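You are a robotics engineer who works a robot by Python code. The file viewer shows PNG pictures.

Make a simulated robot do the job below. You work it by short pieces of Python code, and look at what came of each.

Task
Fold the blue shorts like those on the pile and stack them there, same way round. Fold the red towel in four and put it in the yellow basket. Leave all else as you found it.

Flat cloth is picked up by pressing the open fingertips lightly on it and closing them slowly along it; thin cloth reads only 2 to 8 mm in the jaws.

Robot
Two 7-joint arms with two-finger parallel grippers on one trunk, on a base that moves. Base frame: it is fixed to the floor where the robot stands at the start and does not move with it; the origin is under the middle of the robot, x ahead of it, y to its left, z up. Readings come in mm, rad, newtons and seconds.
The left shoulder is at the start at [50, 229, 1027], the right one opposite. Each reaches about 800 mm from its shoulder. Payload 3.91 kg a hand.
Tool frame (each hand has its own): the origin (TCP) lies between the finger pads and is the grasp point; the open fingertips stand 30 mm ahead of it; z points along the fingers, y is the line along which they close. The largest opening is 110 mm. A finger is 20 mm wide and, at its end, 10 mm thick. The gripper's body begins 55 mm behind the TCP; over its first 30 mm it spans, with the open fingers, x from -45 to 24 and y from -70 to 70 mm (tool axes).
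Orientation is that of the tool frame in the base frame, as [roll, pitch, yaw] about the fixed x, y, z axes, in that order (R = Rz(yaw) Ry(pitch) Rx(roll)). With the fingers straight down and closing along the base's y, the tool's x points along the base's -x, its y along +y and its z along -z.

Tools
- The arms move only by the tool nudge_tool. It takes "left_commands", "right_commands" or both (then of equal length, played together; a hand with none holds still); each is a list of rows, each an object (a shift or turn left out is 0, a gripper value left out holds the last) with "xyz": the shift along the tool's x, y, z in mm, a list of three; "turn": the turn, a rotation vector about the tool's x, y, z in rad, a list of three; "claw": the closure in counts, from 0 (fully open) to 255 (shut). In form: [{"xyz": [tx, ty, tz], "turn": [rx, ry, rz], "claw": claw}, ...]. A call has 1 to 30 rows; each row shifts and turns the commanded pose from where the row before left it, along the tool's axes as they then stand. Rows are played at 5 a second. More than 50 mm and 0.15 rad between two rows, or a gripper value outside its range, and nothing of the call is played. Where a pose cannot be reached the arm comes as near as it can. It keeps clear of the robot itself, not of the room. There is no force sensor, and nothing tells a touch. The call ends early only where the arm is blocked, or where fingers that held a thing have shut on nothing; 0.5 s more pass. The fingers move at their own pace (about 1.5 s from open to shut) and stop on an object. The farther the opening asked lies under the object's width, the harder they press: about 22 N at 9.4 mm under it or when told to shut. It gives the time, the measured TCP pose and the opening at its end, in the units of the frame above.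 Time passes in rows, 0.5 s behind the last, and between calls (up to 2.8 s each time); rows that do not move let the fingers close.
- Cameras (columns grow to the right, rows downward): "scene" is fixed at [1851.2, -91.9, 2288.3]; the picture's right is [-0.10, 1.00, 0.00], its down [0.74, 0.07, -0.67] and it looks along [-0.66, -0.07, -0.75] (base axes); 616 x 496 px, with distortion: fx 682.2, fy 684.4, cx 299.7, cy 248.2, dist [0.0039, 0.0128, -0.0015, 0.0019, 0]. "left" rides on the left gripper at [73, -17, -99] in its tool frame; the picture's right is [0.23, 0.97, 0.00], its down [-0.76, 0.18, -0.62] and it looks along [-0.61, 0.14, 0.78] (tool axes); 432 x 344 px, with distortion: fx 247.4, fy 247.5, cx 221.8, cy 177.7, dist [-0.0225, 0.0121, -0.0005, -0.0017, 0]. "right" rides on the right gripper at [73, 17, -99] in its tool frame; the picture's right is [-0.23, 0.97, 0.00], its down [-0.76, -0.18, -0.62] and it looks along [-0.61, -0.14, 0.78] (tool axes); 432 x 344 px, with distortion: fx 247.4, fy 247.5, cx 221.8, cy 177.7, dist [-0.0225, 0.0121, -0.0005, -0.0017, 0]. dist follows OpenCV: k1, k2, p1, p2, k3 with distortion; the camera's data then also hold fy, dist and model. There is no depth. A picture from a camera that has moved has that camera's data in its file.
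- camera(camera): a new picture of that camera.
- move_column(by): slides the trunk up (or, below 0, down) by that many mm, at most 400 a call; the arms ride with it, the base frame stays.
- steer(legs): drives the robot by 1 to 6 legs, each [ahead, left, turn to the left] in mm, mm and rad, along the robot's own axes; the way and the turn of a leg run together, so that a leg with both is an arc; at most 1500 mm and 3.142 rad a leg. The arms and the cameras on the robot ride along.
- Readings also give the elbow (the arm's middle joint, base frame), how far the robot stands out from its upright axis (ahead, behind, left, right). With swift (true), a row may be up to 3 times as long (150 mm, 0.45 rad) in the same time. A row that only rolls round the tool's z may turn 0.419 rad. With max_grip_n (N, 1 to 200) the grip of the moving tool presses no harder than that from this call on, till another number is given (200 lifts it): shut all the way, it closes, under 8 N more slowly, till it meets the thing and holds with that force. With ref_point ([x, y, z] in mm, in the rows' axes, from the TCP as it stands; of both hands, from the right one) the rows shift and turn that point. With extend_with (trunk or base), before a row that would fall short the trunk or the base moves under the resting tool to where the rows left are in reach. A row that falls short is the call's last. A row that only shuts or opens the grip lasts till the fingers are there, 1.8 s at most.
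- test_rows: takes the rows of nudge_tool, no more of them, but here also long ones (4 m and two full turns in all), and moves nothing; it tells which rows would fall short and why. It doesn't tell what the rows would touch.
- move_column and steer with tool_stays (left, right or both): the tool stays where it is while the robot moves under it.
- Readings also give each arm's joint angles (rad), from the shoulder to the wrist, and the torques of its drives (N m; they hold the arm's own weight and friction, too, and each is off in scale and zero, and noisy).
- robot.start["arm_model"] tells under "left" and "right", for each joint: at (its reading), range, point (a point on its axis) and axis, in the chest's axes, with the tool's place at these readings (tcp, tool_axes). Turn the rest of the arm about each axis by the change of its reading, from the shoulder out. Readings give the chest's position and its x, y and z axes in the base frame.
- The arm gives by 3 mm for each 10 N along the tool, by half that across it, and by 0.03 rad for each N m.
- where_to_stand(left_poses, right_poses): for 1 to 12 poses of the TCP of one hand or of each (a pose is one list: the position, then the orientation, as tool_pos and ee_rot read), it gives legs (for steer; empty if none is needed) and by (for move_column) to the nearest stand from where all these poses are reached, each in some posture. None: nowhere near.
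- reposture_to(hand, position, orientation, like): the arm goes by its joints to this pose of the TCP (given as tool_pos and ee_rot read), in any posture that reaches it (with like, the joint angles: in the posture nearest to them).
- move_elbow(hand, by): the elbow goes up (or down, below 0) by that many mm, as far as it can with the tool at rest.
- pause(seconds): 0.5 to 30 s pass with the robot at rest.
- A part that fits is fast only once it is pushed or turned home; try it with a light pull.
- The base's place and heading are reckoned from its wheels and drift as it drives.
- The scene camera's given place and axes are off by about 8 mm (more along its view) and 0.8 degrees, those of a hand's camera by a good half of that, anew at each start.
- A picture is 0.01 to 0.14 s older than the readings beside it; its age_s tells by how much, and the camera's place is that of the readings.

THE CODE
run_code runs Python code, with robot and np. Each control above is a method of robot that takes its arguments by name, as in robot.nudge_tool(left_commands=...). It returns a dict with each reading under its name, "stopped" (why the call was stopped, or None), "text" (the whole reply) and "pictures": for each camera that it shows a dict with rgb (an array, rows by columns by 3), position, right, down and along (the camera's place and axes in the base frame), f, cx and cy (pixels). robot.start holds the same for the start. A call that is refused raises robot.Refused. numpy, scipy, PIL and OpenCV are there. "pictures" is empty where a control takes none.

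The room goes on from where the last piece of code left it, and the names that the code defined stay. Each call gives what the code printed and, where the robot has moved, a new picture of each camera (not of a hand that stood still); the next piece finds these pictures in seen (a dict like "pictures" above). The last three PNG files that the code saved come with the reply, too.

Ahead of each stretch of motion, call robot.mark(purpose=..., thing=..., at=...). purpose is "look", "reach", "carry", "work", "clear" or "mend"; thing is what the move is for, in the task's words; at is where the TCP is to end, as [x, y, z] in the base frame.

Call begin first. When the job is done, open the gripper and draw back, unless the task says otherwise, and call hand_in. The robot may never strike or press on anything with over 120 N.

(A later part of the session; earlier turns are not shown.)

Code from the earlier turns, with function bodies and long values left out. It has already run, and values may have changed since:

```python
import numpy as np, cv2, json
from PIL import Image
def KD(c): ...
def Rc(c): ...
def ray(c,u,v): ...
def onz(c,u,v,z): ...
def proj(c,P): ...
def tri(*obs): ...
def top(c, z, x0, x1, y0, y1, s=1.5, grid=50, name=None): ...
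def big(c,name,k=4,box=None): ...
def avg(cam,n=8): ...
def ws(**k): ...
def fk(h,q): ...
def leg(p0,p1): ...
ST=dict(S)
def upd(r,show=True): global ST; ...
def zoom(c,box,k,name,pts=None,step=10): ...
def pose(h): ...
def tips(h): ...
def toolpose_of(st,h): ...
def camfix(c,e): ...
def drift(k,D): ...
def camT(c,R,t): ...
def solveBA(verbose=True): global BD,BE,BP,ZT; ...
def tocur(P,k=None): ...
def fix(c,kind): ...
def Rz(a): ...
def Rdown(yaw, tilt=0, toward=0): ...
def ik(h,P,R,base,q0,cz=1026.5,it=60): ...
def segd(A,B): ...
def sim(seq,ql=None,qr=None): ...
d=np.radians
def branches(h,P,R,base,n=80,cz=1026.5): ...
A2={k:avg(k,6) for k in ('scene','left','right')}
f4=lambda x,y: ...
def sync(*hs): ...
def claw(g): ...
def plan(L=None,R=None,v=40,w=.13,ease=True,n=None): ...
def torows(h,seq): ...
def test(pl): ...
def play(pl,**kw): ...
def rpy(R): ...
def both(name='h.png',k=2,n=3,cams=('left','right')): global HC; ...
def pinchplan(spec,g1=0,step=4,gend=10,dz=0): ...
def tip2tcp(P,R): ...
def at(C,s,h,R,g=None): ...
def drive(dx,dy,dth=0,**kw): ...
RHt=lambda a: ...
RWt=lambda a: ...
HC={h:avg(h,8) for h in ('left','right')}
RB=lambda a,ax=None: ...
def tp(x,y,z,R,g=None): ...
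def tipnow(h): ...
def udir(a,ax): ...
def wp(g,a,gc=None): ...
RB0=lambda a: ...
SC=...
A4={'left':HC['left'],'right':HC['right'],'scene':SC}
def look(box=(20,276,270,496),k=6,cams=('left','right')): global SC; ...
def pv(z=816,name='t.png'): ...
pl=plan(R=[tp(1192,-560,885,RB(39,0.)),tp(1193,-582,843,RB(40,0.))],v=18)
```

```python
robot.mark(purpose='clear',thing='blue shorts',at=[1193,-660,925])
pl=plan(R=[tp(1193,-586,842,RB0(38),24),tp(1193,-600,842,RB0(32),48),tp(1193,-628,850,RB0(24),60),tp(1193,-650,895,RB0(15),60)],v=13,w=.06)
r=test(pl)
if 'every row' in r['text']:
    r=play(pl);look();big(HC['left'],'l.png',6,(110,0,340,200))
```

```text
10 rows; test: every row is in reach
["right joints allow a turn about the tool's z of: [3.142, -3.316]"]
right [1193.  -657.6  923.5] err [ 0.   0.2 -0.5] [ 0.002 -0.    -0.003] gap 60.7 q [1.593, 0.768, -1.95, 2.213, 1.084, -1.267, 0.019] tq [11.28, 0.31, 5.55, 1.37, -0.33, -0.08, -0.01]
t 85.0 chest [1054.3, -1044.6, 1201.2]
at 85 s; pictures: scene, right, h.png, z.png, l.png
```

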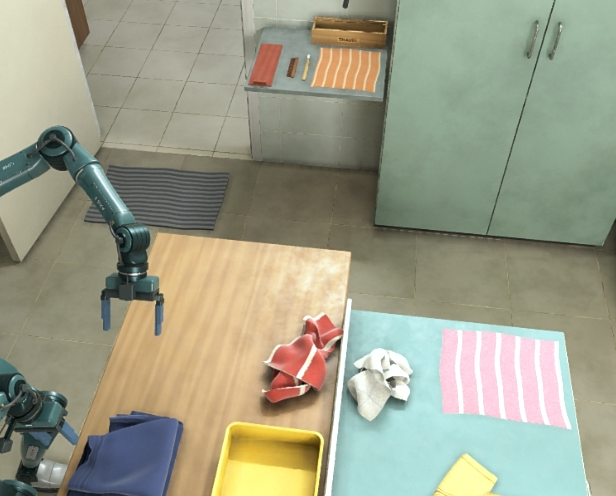

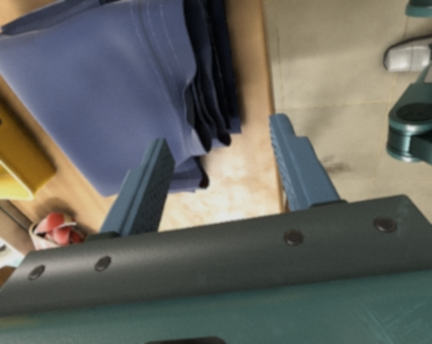

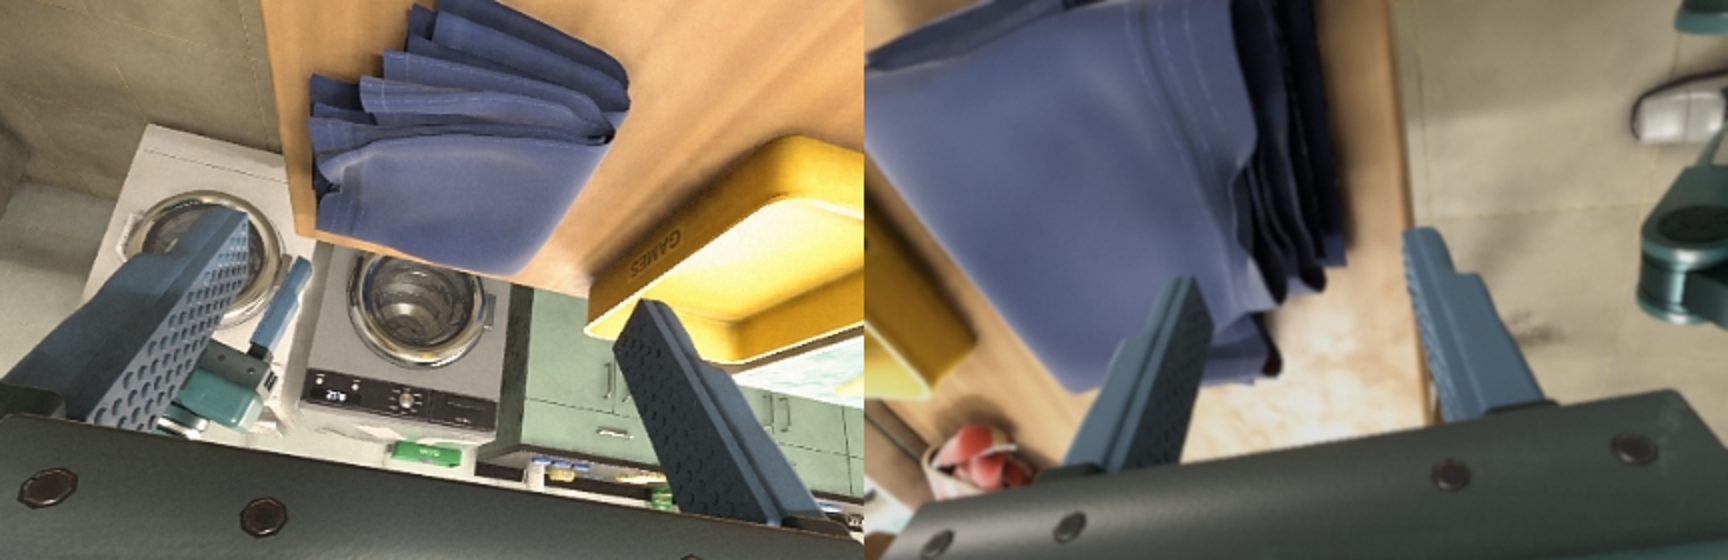

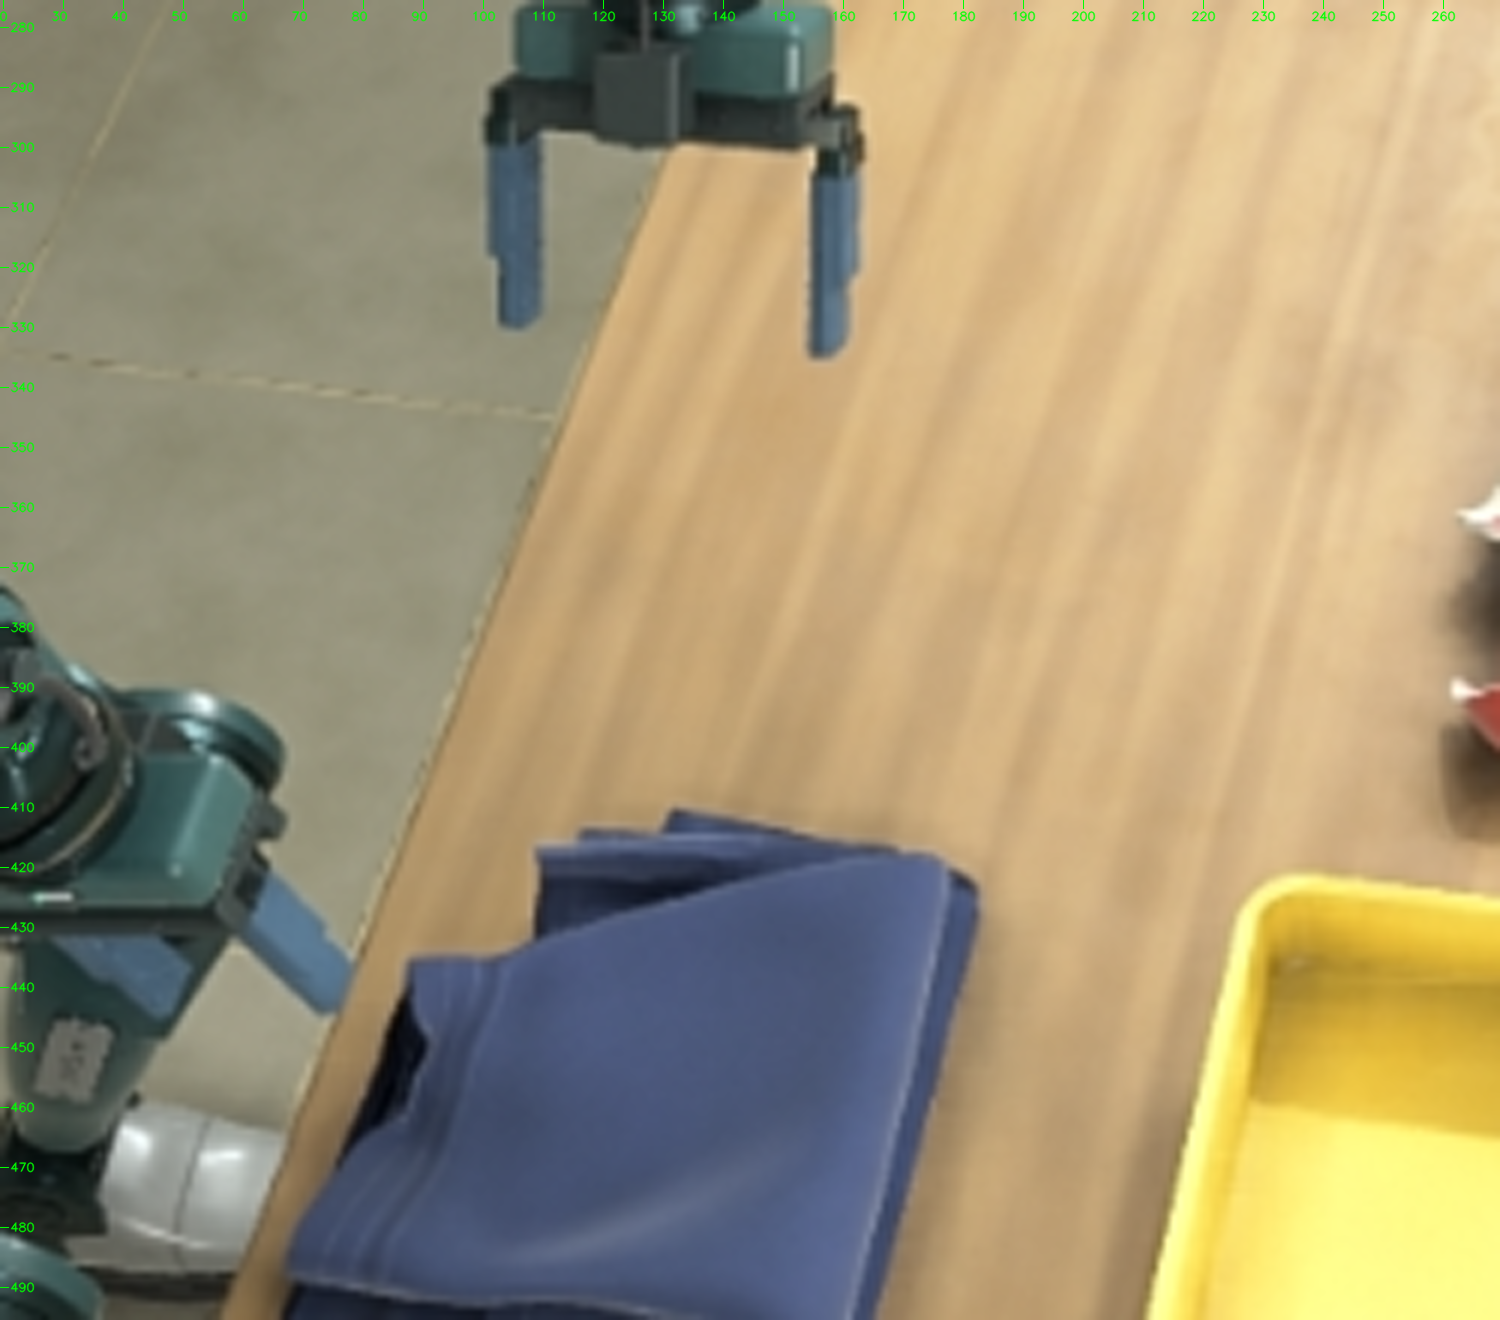

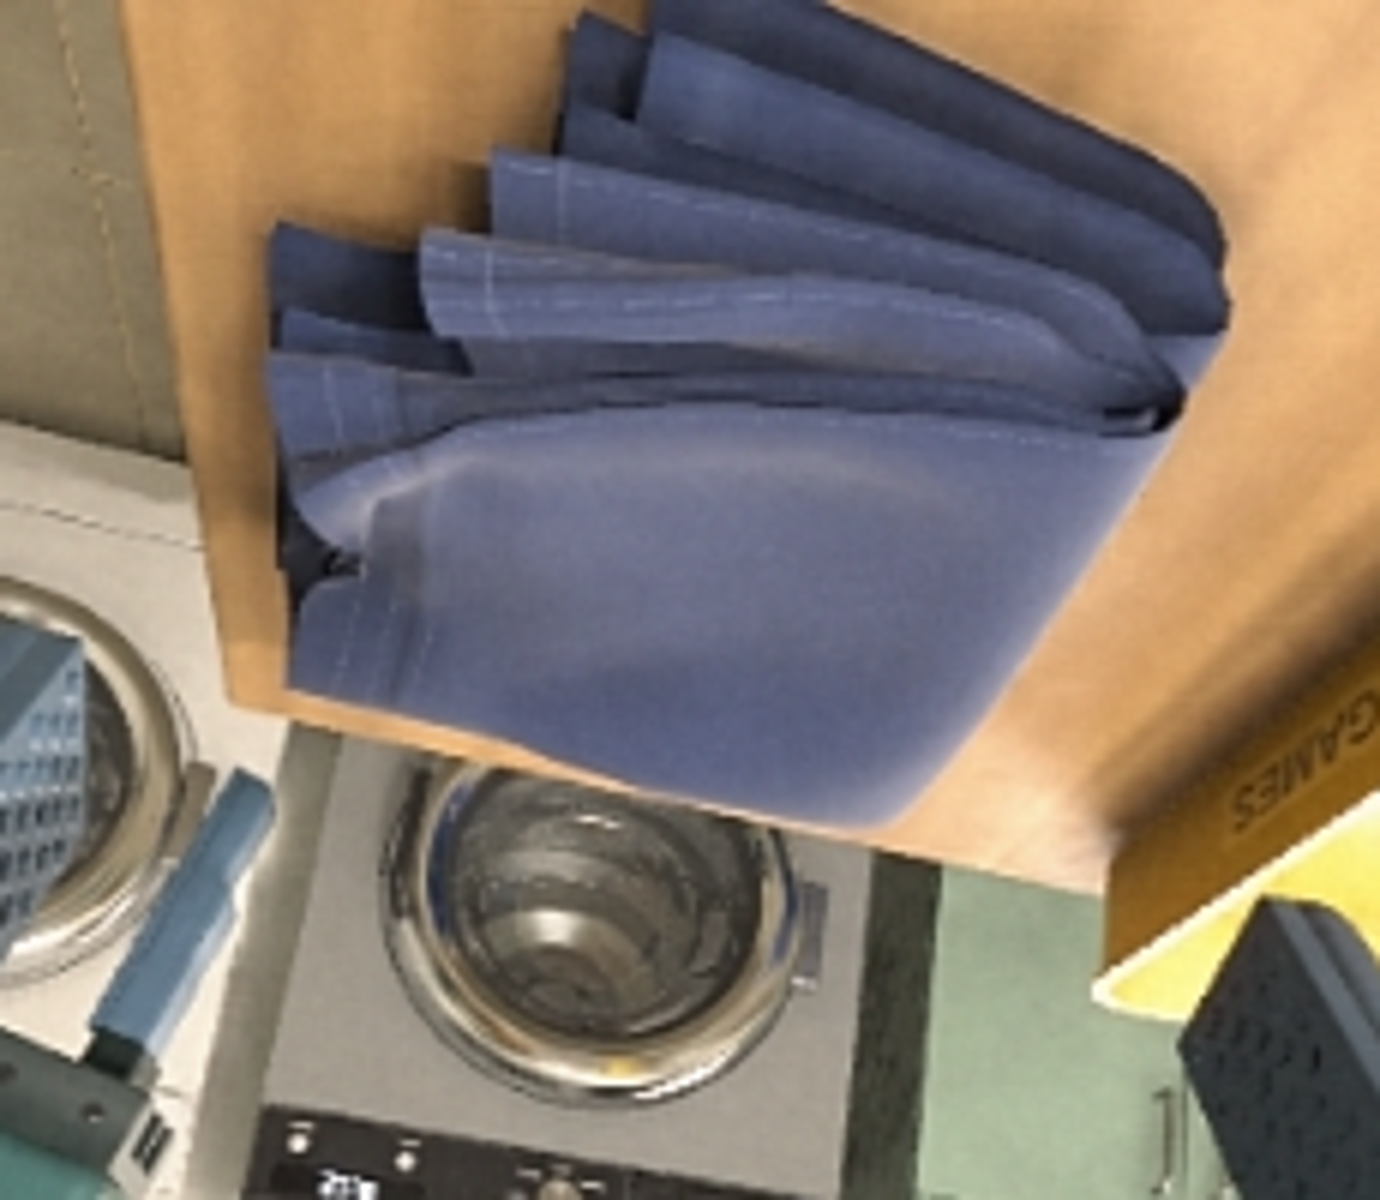

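```python
cl,cr,cs=fix(HC['left'],'left'),fix(HC['right'],'right'),fix(SC,'scene')
print('waist fold corner',tri((cl,158,114.3),(cs,68,487)))
print('waist outer',tri((cs,87.7,435.5),(cr,208,151)))
print('kink',tri((cs,90.5,450),(cr,186,118),(cl,170,94)))
print('fold outer',tri((cl,303,71),(cs,177,420)))
print('hem top',tri((cl,180,38.5),(cs,109,417)))
print('hem low',tri((cl,192,25),(cs,116,414)))
pv(832)
big(HC['right'],'r.png',6,(0,0,260,220))
```

```text
waist fold corner (array([1267.33213111, -627.81188806,  837.97936921]), [1.0, 1.0])
waist outer (array([1153.49697007, -617.87577572,  850.30270446]), [3.1, 3.1])
kink (array([1183.57112194, -603.77685354,  843.93779513]), [2.6, 2.6, 0.7])
fold outer (array([1079.45241524, -431.80815092,  833.08267175]), [2.4, 2.4])
hem top (array([1087.08104573, -594.26403231,  826.73589452]), [0.5, 0.5])
hem low (array([1072.48718005, -582.84091269,  817.07627758]), [0.3, 0.3])
at 85 s; pictures: t.png, r.png
```

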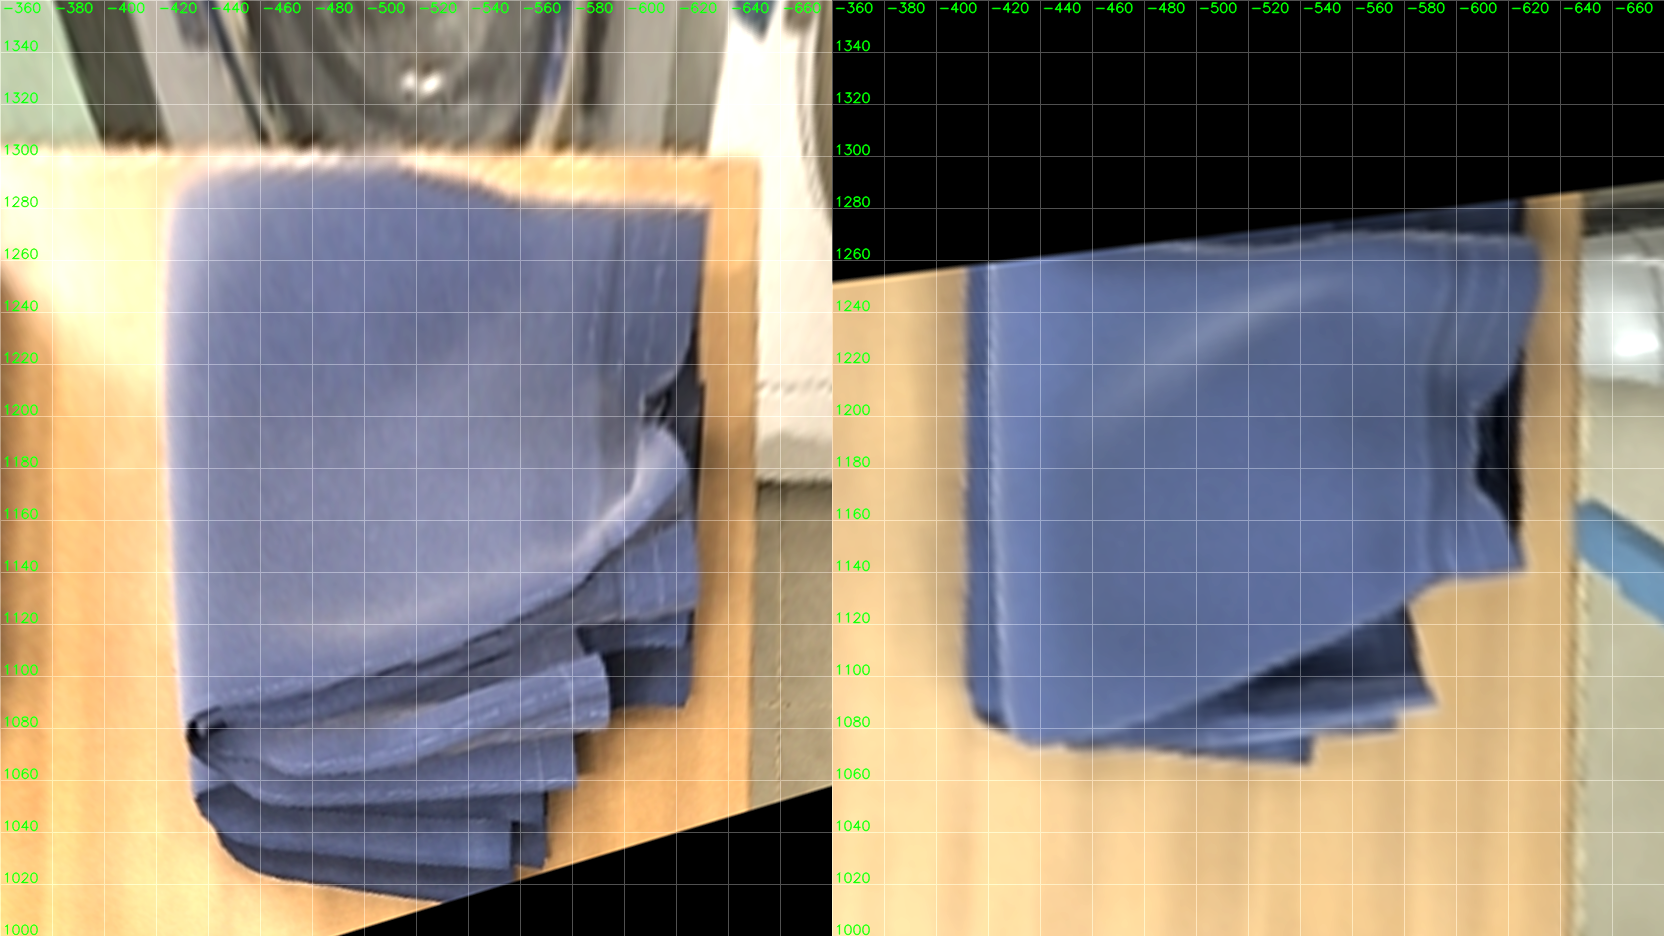

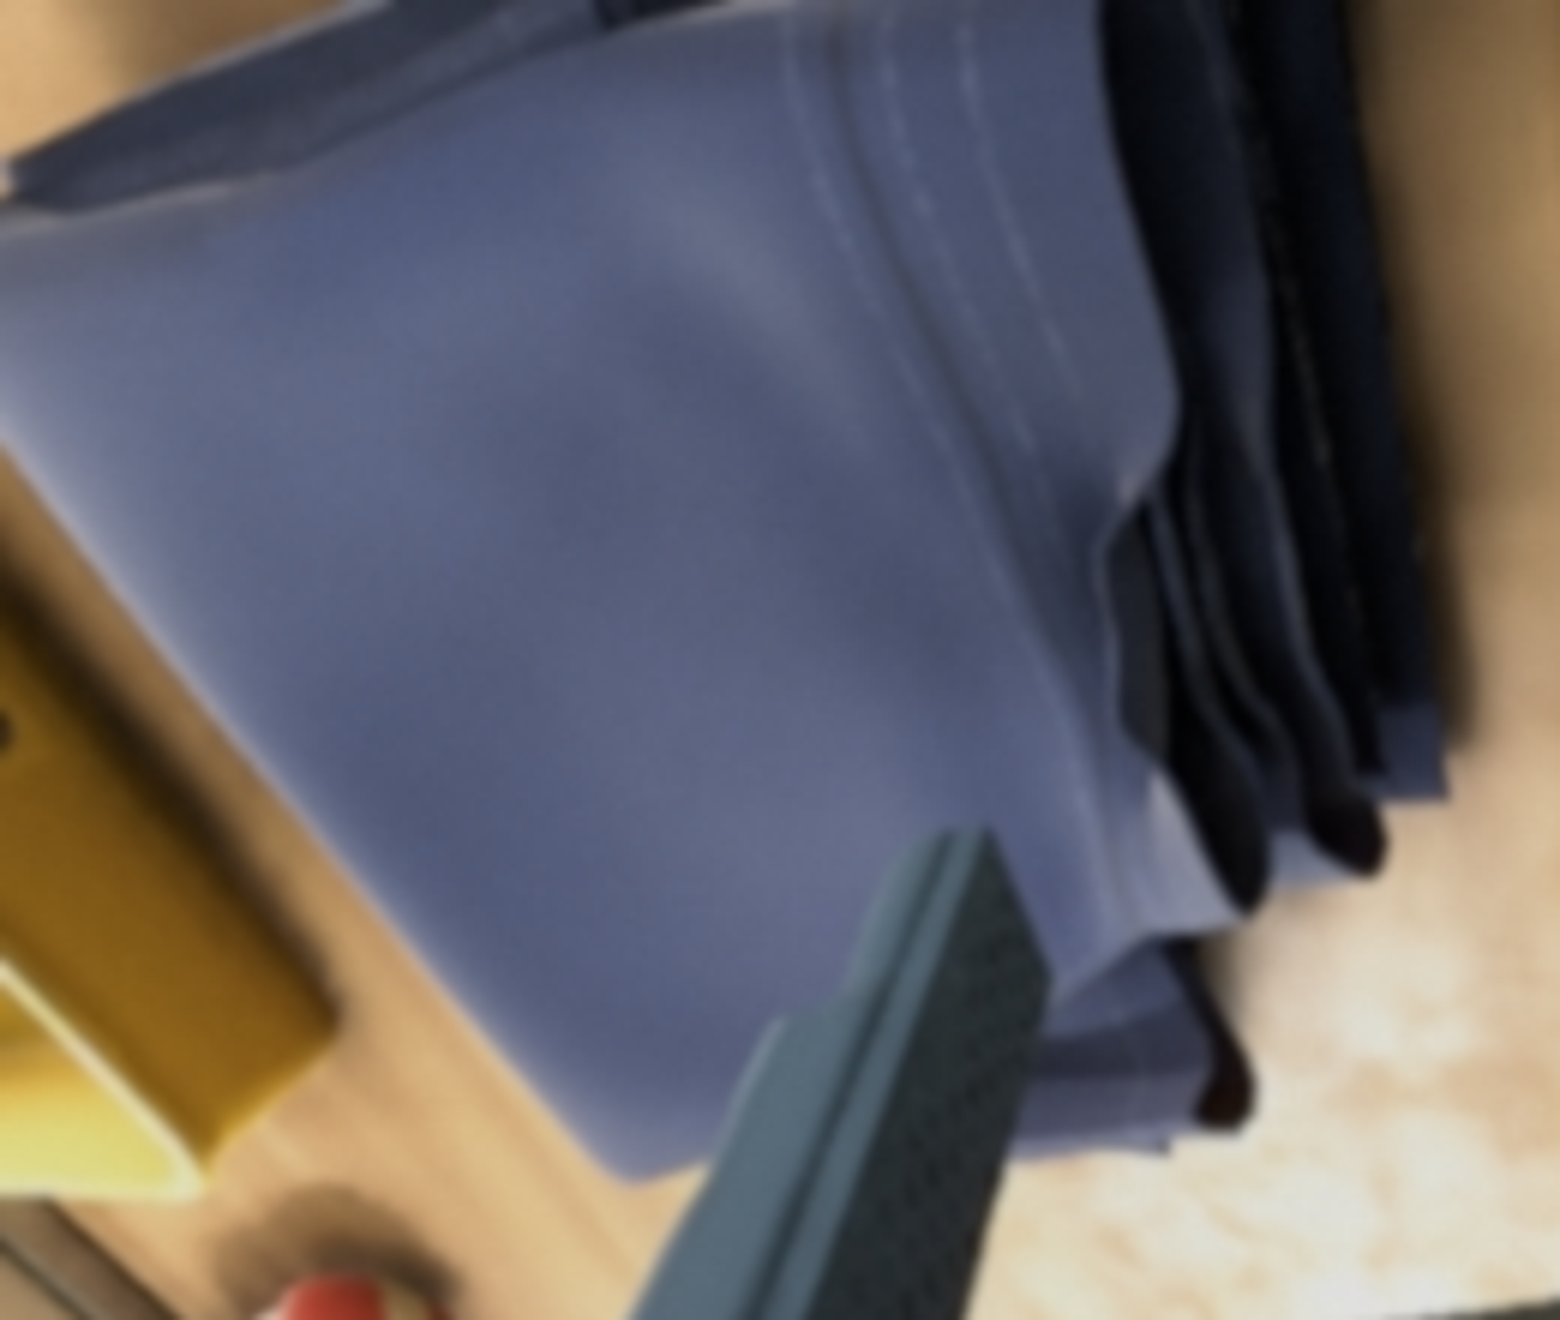

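```python
sc1=avg('scene',12)
zoom(sc1,(252,305,352,412),14,'z.png',step=5)
big(A2['right'],'r.png',10,(140,140,260,240))
a=cv2.resize(A4['right']['rgb'][115:200,125:200],None,fx=9,fy=9,interpolation=cv2.INTER_CUBIC)
try:
    r3=[c for c in (globals().get('A3r'),) if c]
except: pass
Image.fromarray(a).save('r2.png')
```

```text
at 85 s; pictures: z.png, r.png, r2.png
```

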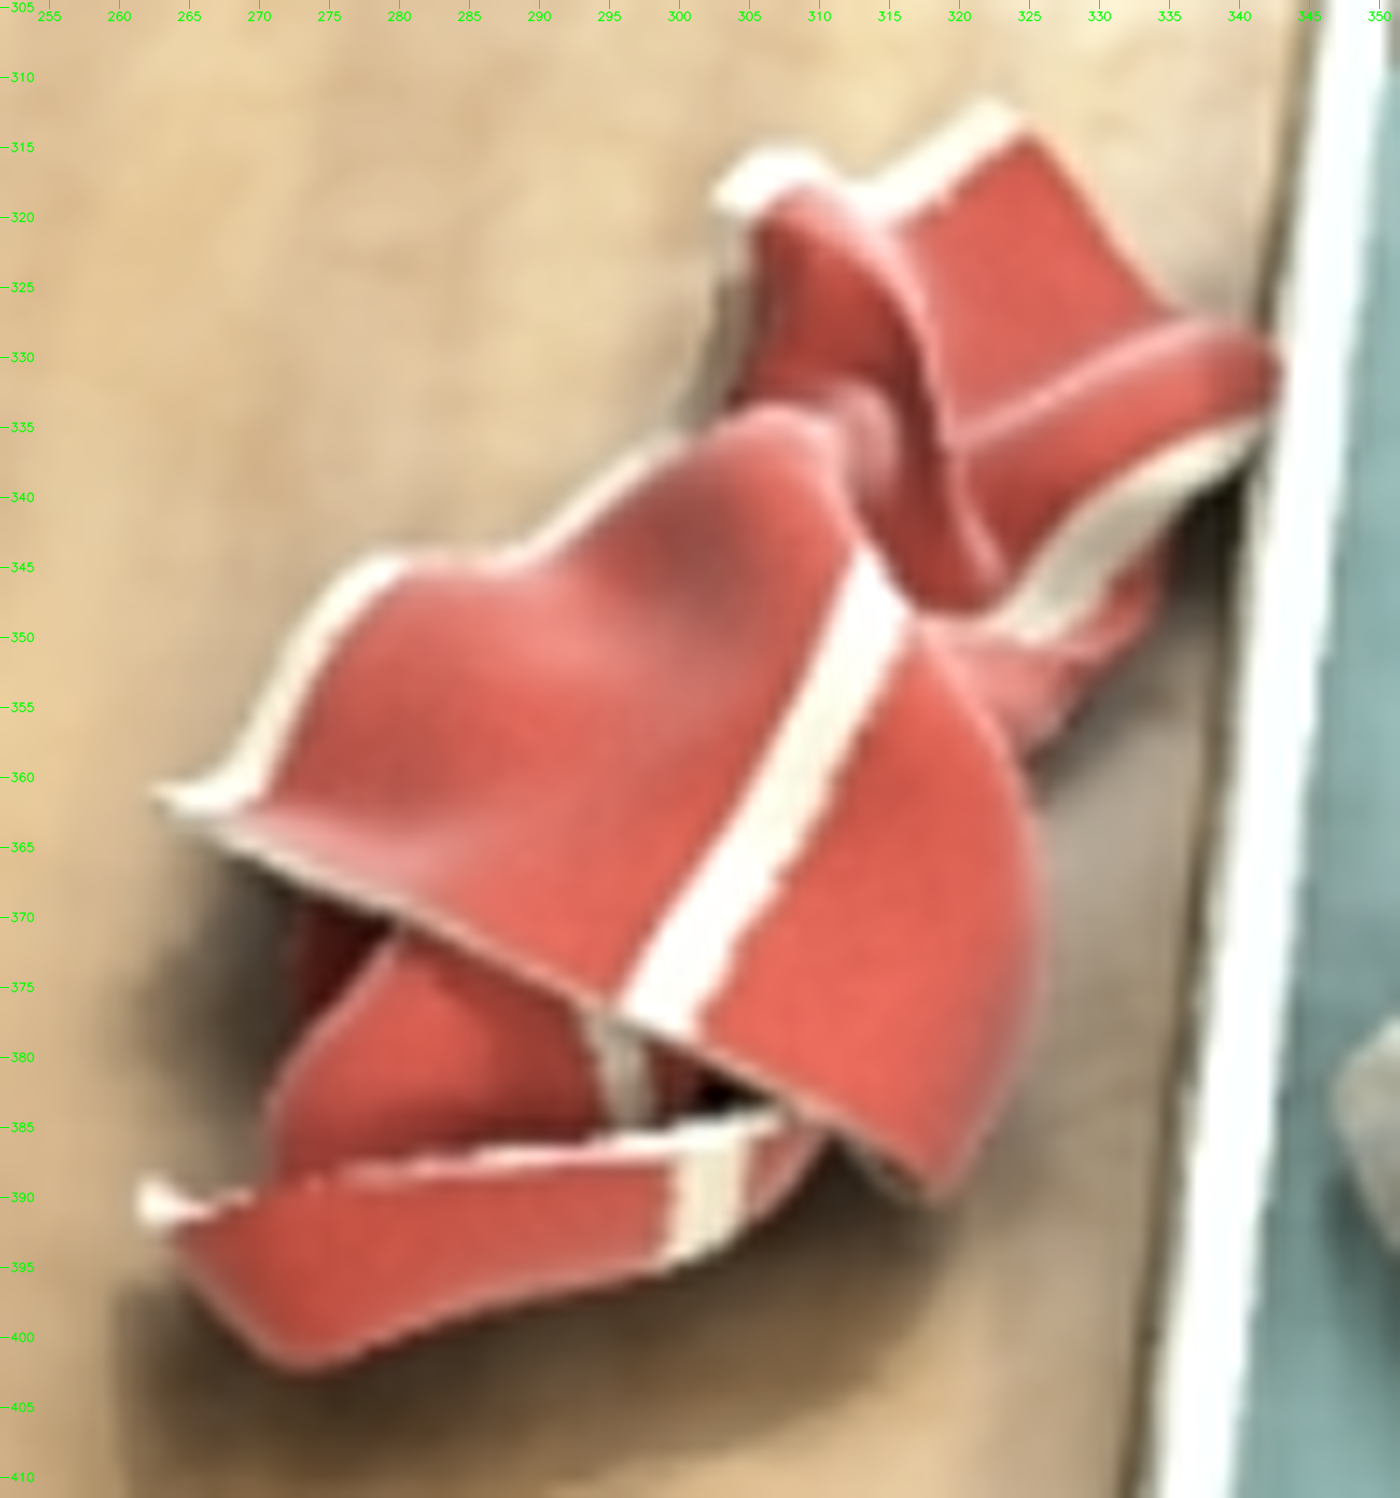

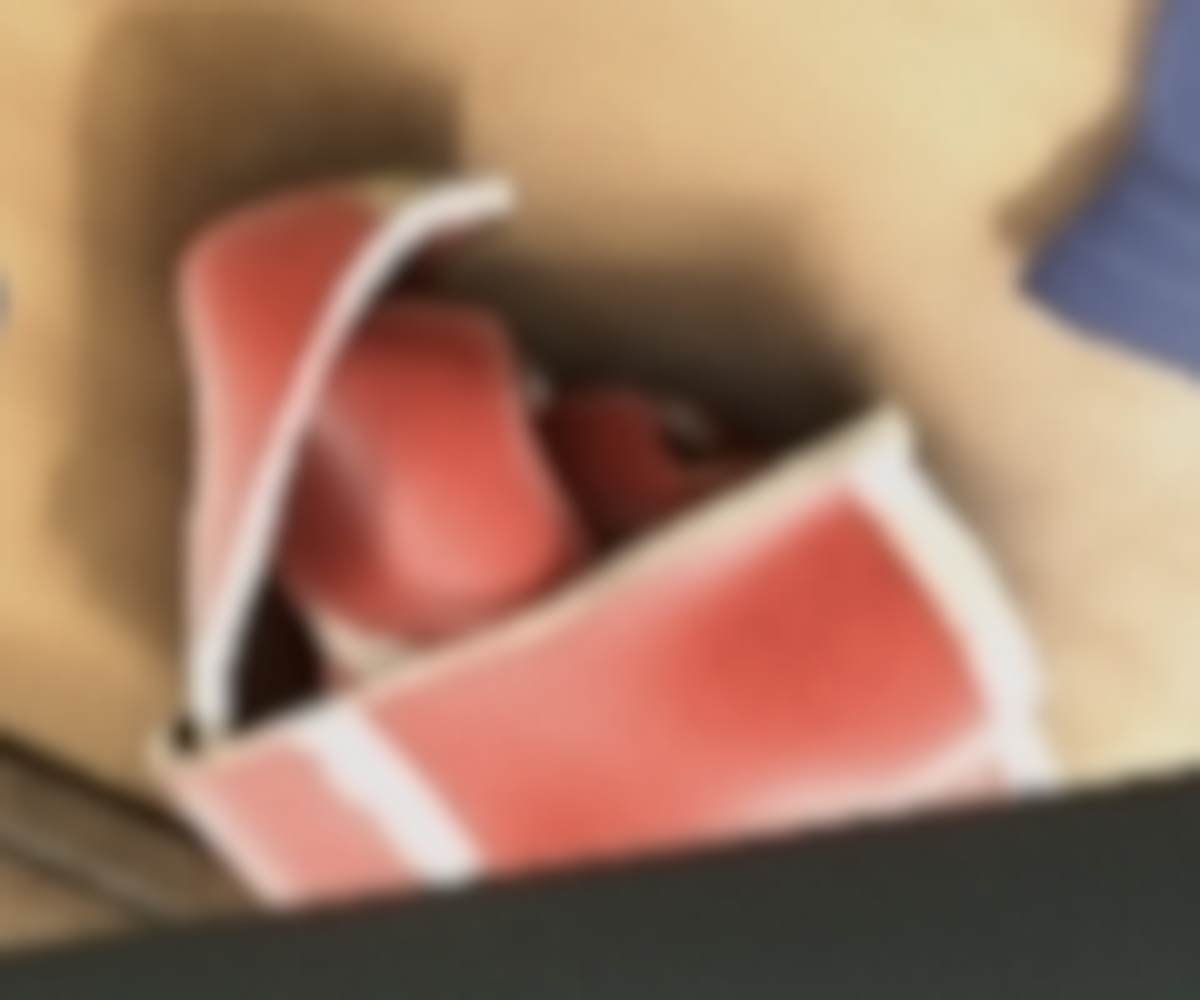

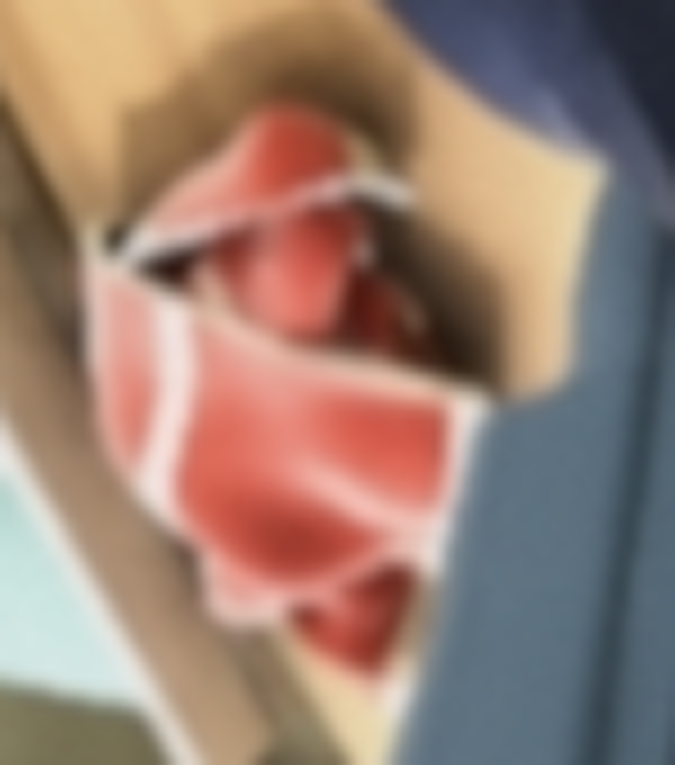

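```python
RF=lambda a:Rdown(d(-90),d(a),d(90))   # closing along x, camera on robot's side, fingers leaned to +y by a
robot.mark(purpose='work',thing='blue shorts',at=[1175,-610,850])
pl=plan(R=[tp(1183,-622,897,Rdown(d(-55),d(10),d(90)),36),tp(1175,-604,872,RF(6),24),tp(1175,-606,838,RF(5),24),tp(1175,-608,820,RF(5),24)],v=14,w=.145)
pl['right']+=[pl['right'][-1]]
r=test(pl)
if 'every row' in r['text']:
    r=play(pl);print(tipnow('right'));both()
```

```text
17 rows; test: every row is in reach
["right joints allow a turn about the tool's z of: [1.745, -4.363]"]
right [1173.9 -609.7  851.3] err [-1.1  0.9  1.4] [ 0.007  0.002 -0.   ] gap 23.7 q [1.335, 0.63, -1.798, 1.808, 1.196, -1.241, 1.302] tq [11.12, 1.24, 4.95, 0.8, -0.14, -0.04, -0.05]
t 88.8 chest [1054.2, -1044.9, 1200.7]
[1173.9 -606.9  821.4]
at 89 s; pictures: scene, right, h.png
```

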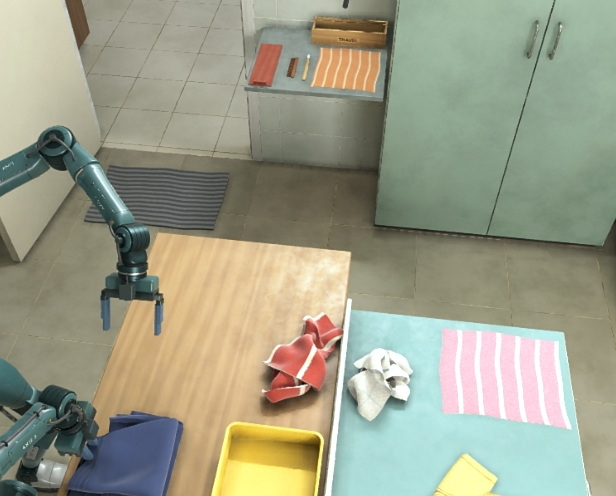

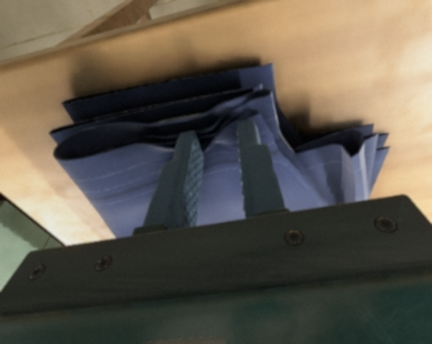

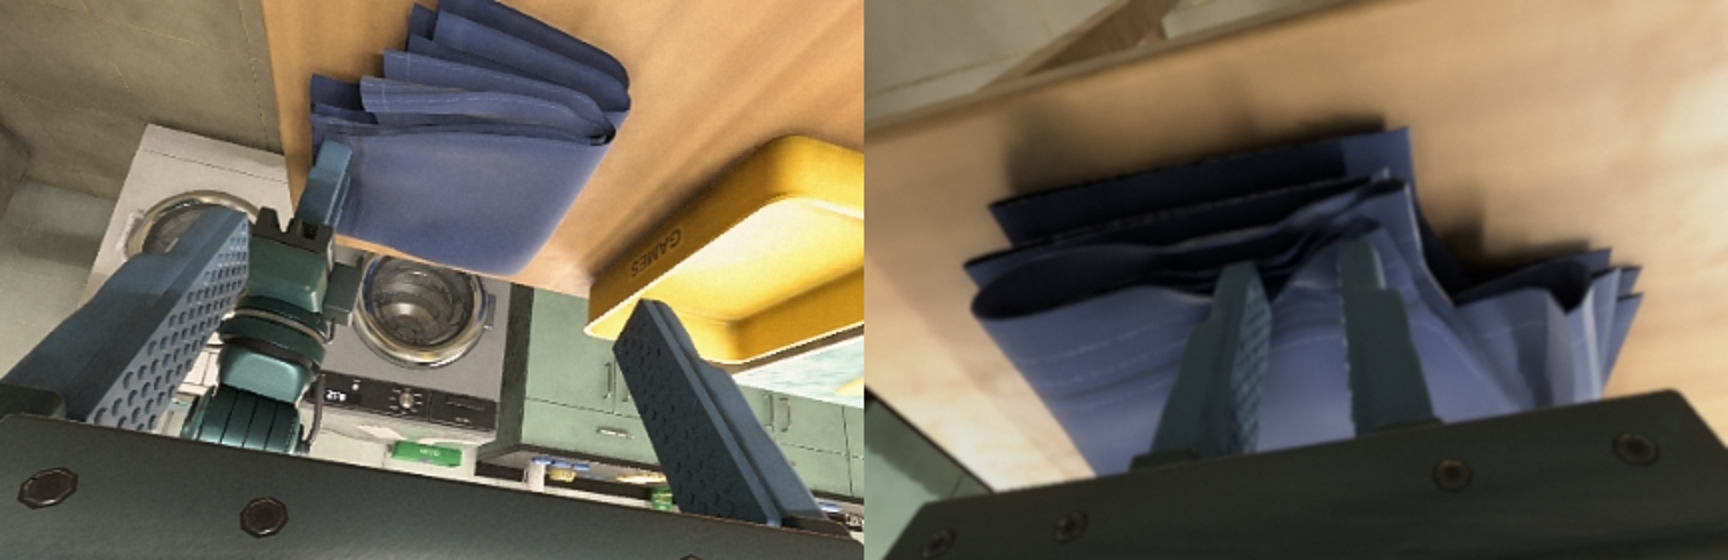

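```python
RL=lambda a:Rdown(d(180),d(a),d(90))   # left: closing in the y-z plane, camera on the -x side
robot.mark(purpose='reach',thing='red towel',at=[880,-240,812])
pl=plan(L=[([970,-541,1050],Rdown(d(180),d(30),d(20)),100),([1055,-560,1105],RL(35),70)],R=[([1180,-607,920],RF(7),40),([1240,-530,1135],RF(18),60)],v=42)
r=test(pl)
if 'every row' in r['text']:
    r=play(pl);look()
```

```text
9 rows; test: every row is in reach
["left joints allow a turn about the tool's z of: [6.109, 0.0]", "right joints allow a turn about the tool's z of: [1.92, -4.014]"]
left [1054.6 -560.4 1105.8] err [-0.4 -0.4  0.8] [ 0.004 -0.003  0.002] gap 69.6 q [2.674, -0.278, -2.552, 1.81, -0.995, 0.456, 3.016] tq [13.81, 6.02, -0.76, -3.29, -0.31, -0.31, 0.06]
right [1240.3 -529.8 1135.3] err [0.3 0.2 0.3] [-0.003  0.002 -0.001] gap 58.5 q [1.805, 0.792, -1.511, 1.766, 1.515, -1.593, 1.0] tq [13.51, -1.38, 6.68, -1.27, -0.4, 0.08, -0.02]
t 91.0 chest [1054.5, -1044.8, 1201.2]
at 91 s; pictures: scene, right, left, h.png, z.png
```

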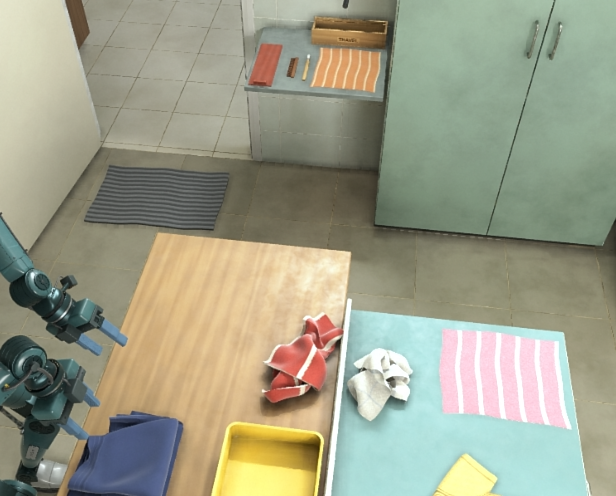

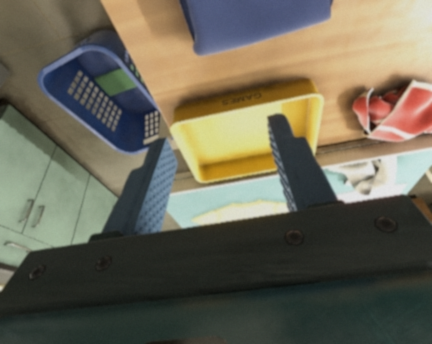

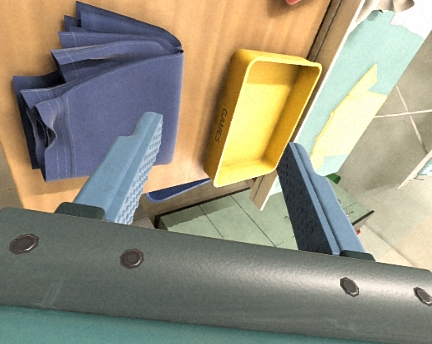

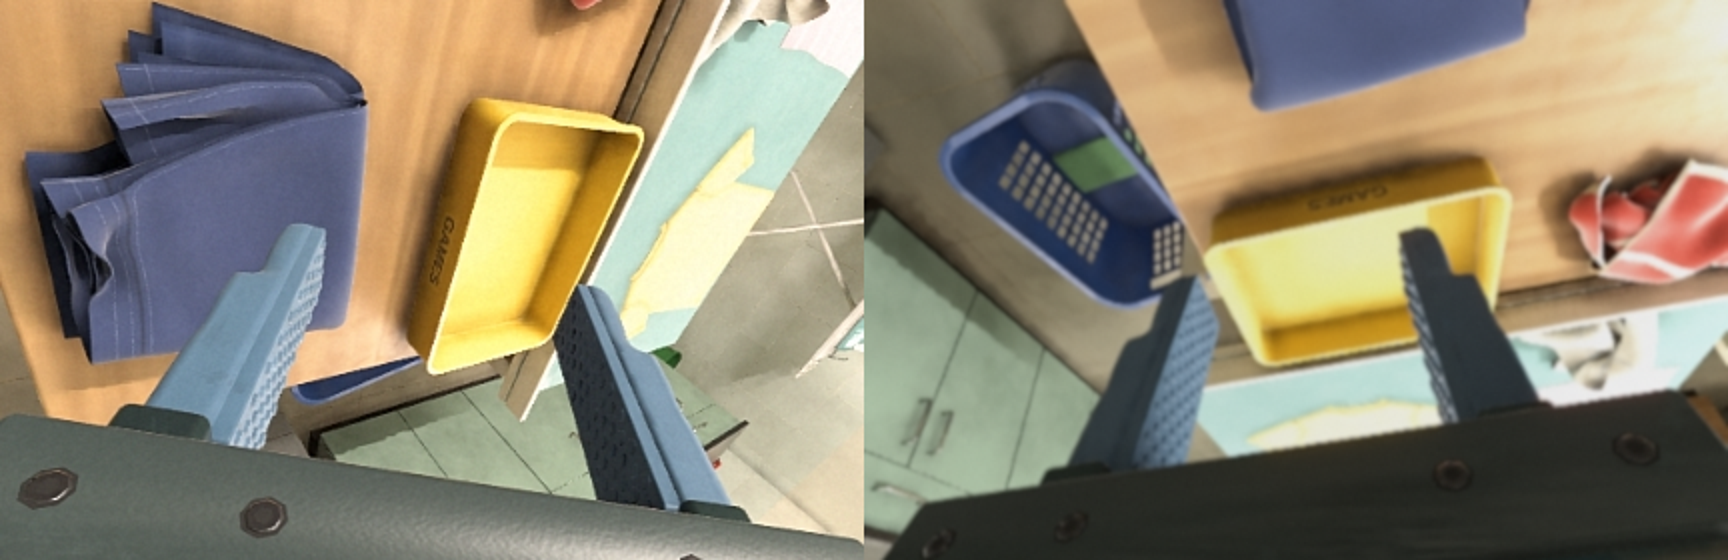

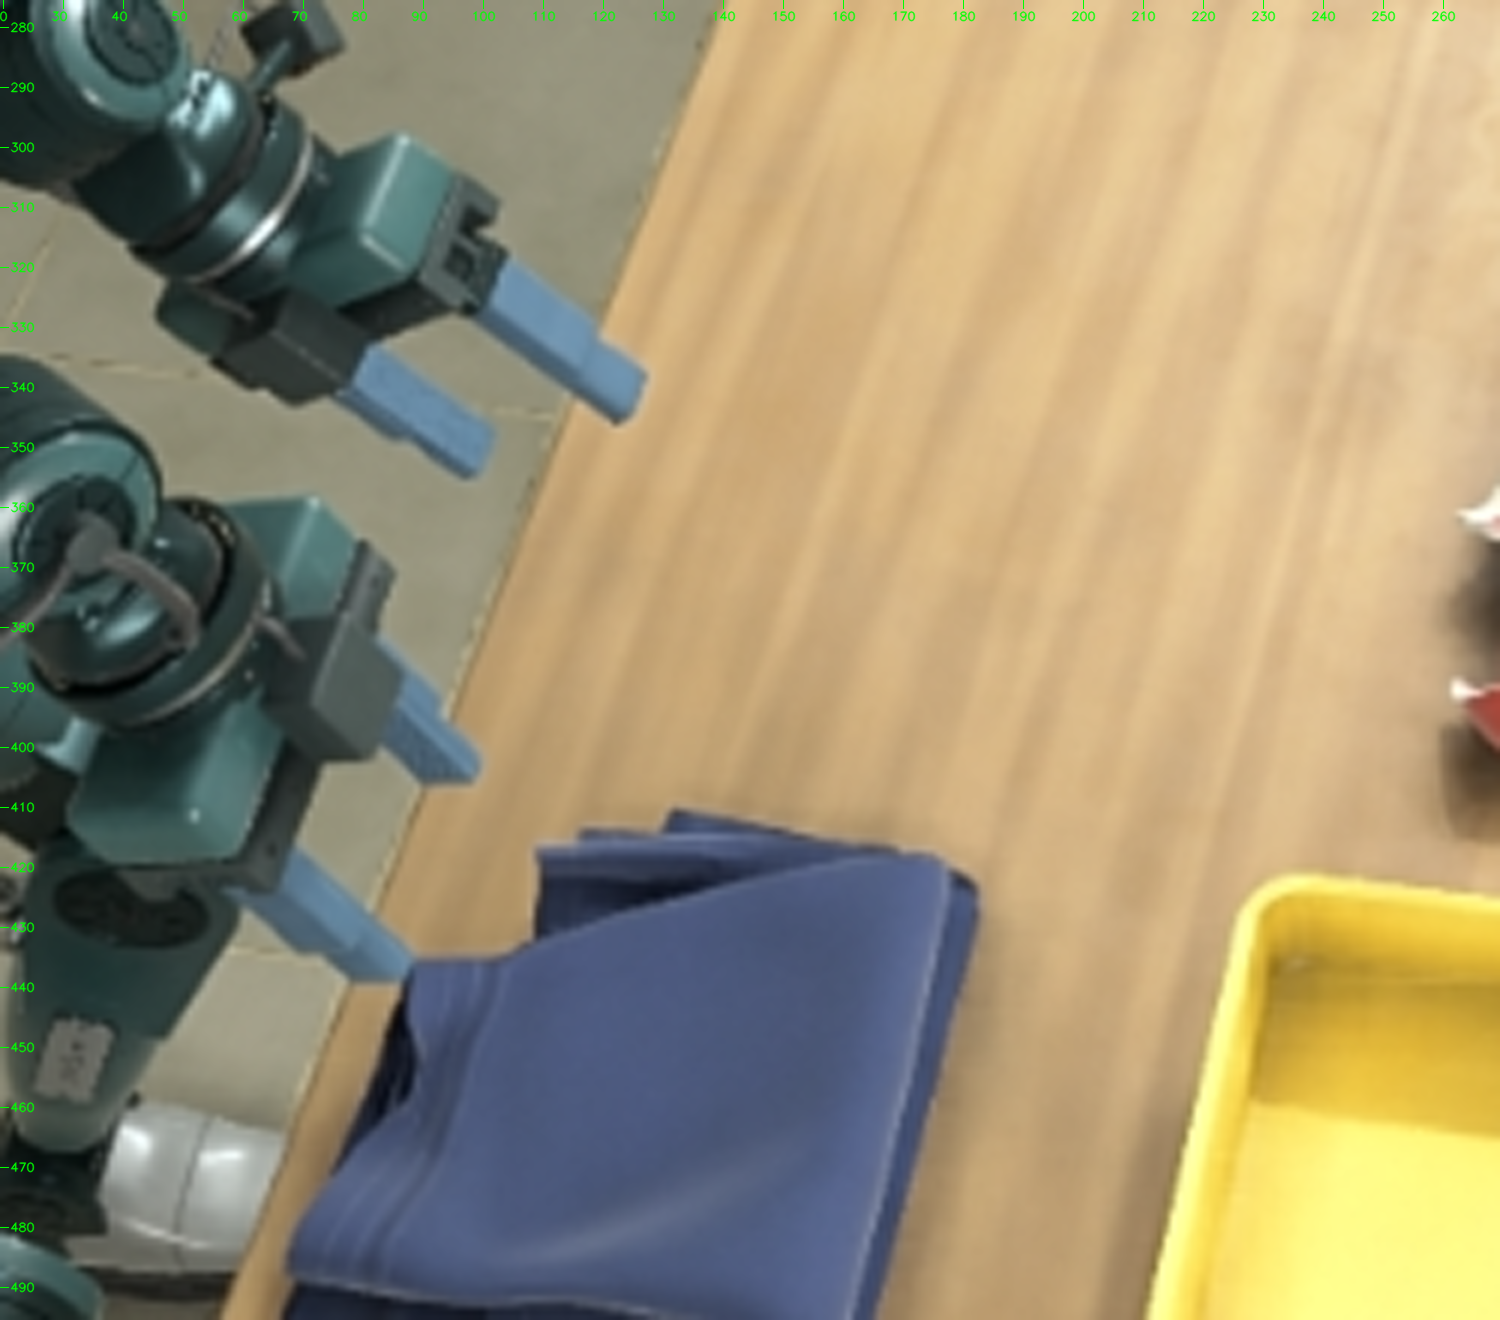

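```python
A5={'left':HC['left'],'right':HC['right'],'scene':SC}
cl,cr,cs=fix(HC['left'],'left'),fix(HC['right'],'right'),fix(SC,'scene')
print('rim -y-x',tri((cl,252,58),(cr,321,95),(cs,228.5,424)))
print('rim +y-x',tri((cl,320,64),(cs,323,434)))
print('rim -y+x',tri((cl,214.5,185.5),(cr,171,126)))
print('rim +y+x',tri((cl,274,171),(cr,200,180.5)))
print('tA',tri((cs,262.5,360.8),(cr,413,80.5)),'tB',tri((cs,261.5,390),(cr,373.5,87.5)))
big(HC['right'],'r.png',12,(340,65,432,155))
b=ST['robot x, y, heading']
r=drive(815-b[0],-880-b[1],d(90)-b[2]);both()
A6={k:avg(k,5) for k in ('left','right','scene')};S6=dict(ST)
```

```text
rim -y-x (array([1076.51498165, -304.12042862,  839.41658673]), [2.9, 2.8, 1.9])
rim +y-x (array([1073.09101273,  -85.19150798,  831.37077314]), [1.8, 1.8])
rim -y+x (array([1372.37664188, -300.92956368,  836.49304098]), [0.5, 0.5])
rim +y+x (array([1369.32941748,  -99.30605954,  844.61444629]), [2.6, 2.6])
tA (array([ 879.25290302, -258.1707464 ,  804.37852307]), [4.8, 4.8]) tB (array([ 951.13755734, -250.12392703,  790.83833567]), [0.8, 0.8])
stopped: None t 93.7
left [835.9, -396.7, 1105.7] [2.529, 0.006, 3.112] gap 69.6
right [1021.8, -371.8, 1134.8] [-3.141, 0.311, -1.602] gap 58.5
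base [823.0, -880.0, 1.565] chest [821.0, -881.0, 1201.2]
[]
at 94 s; pictures: scene, right, left, r.png, h.png
```

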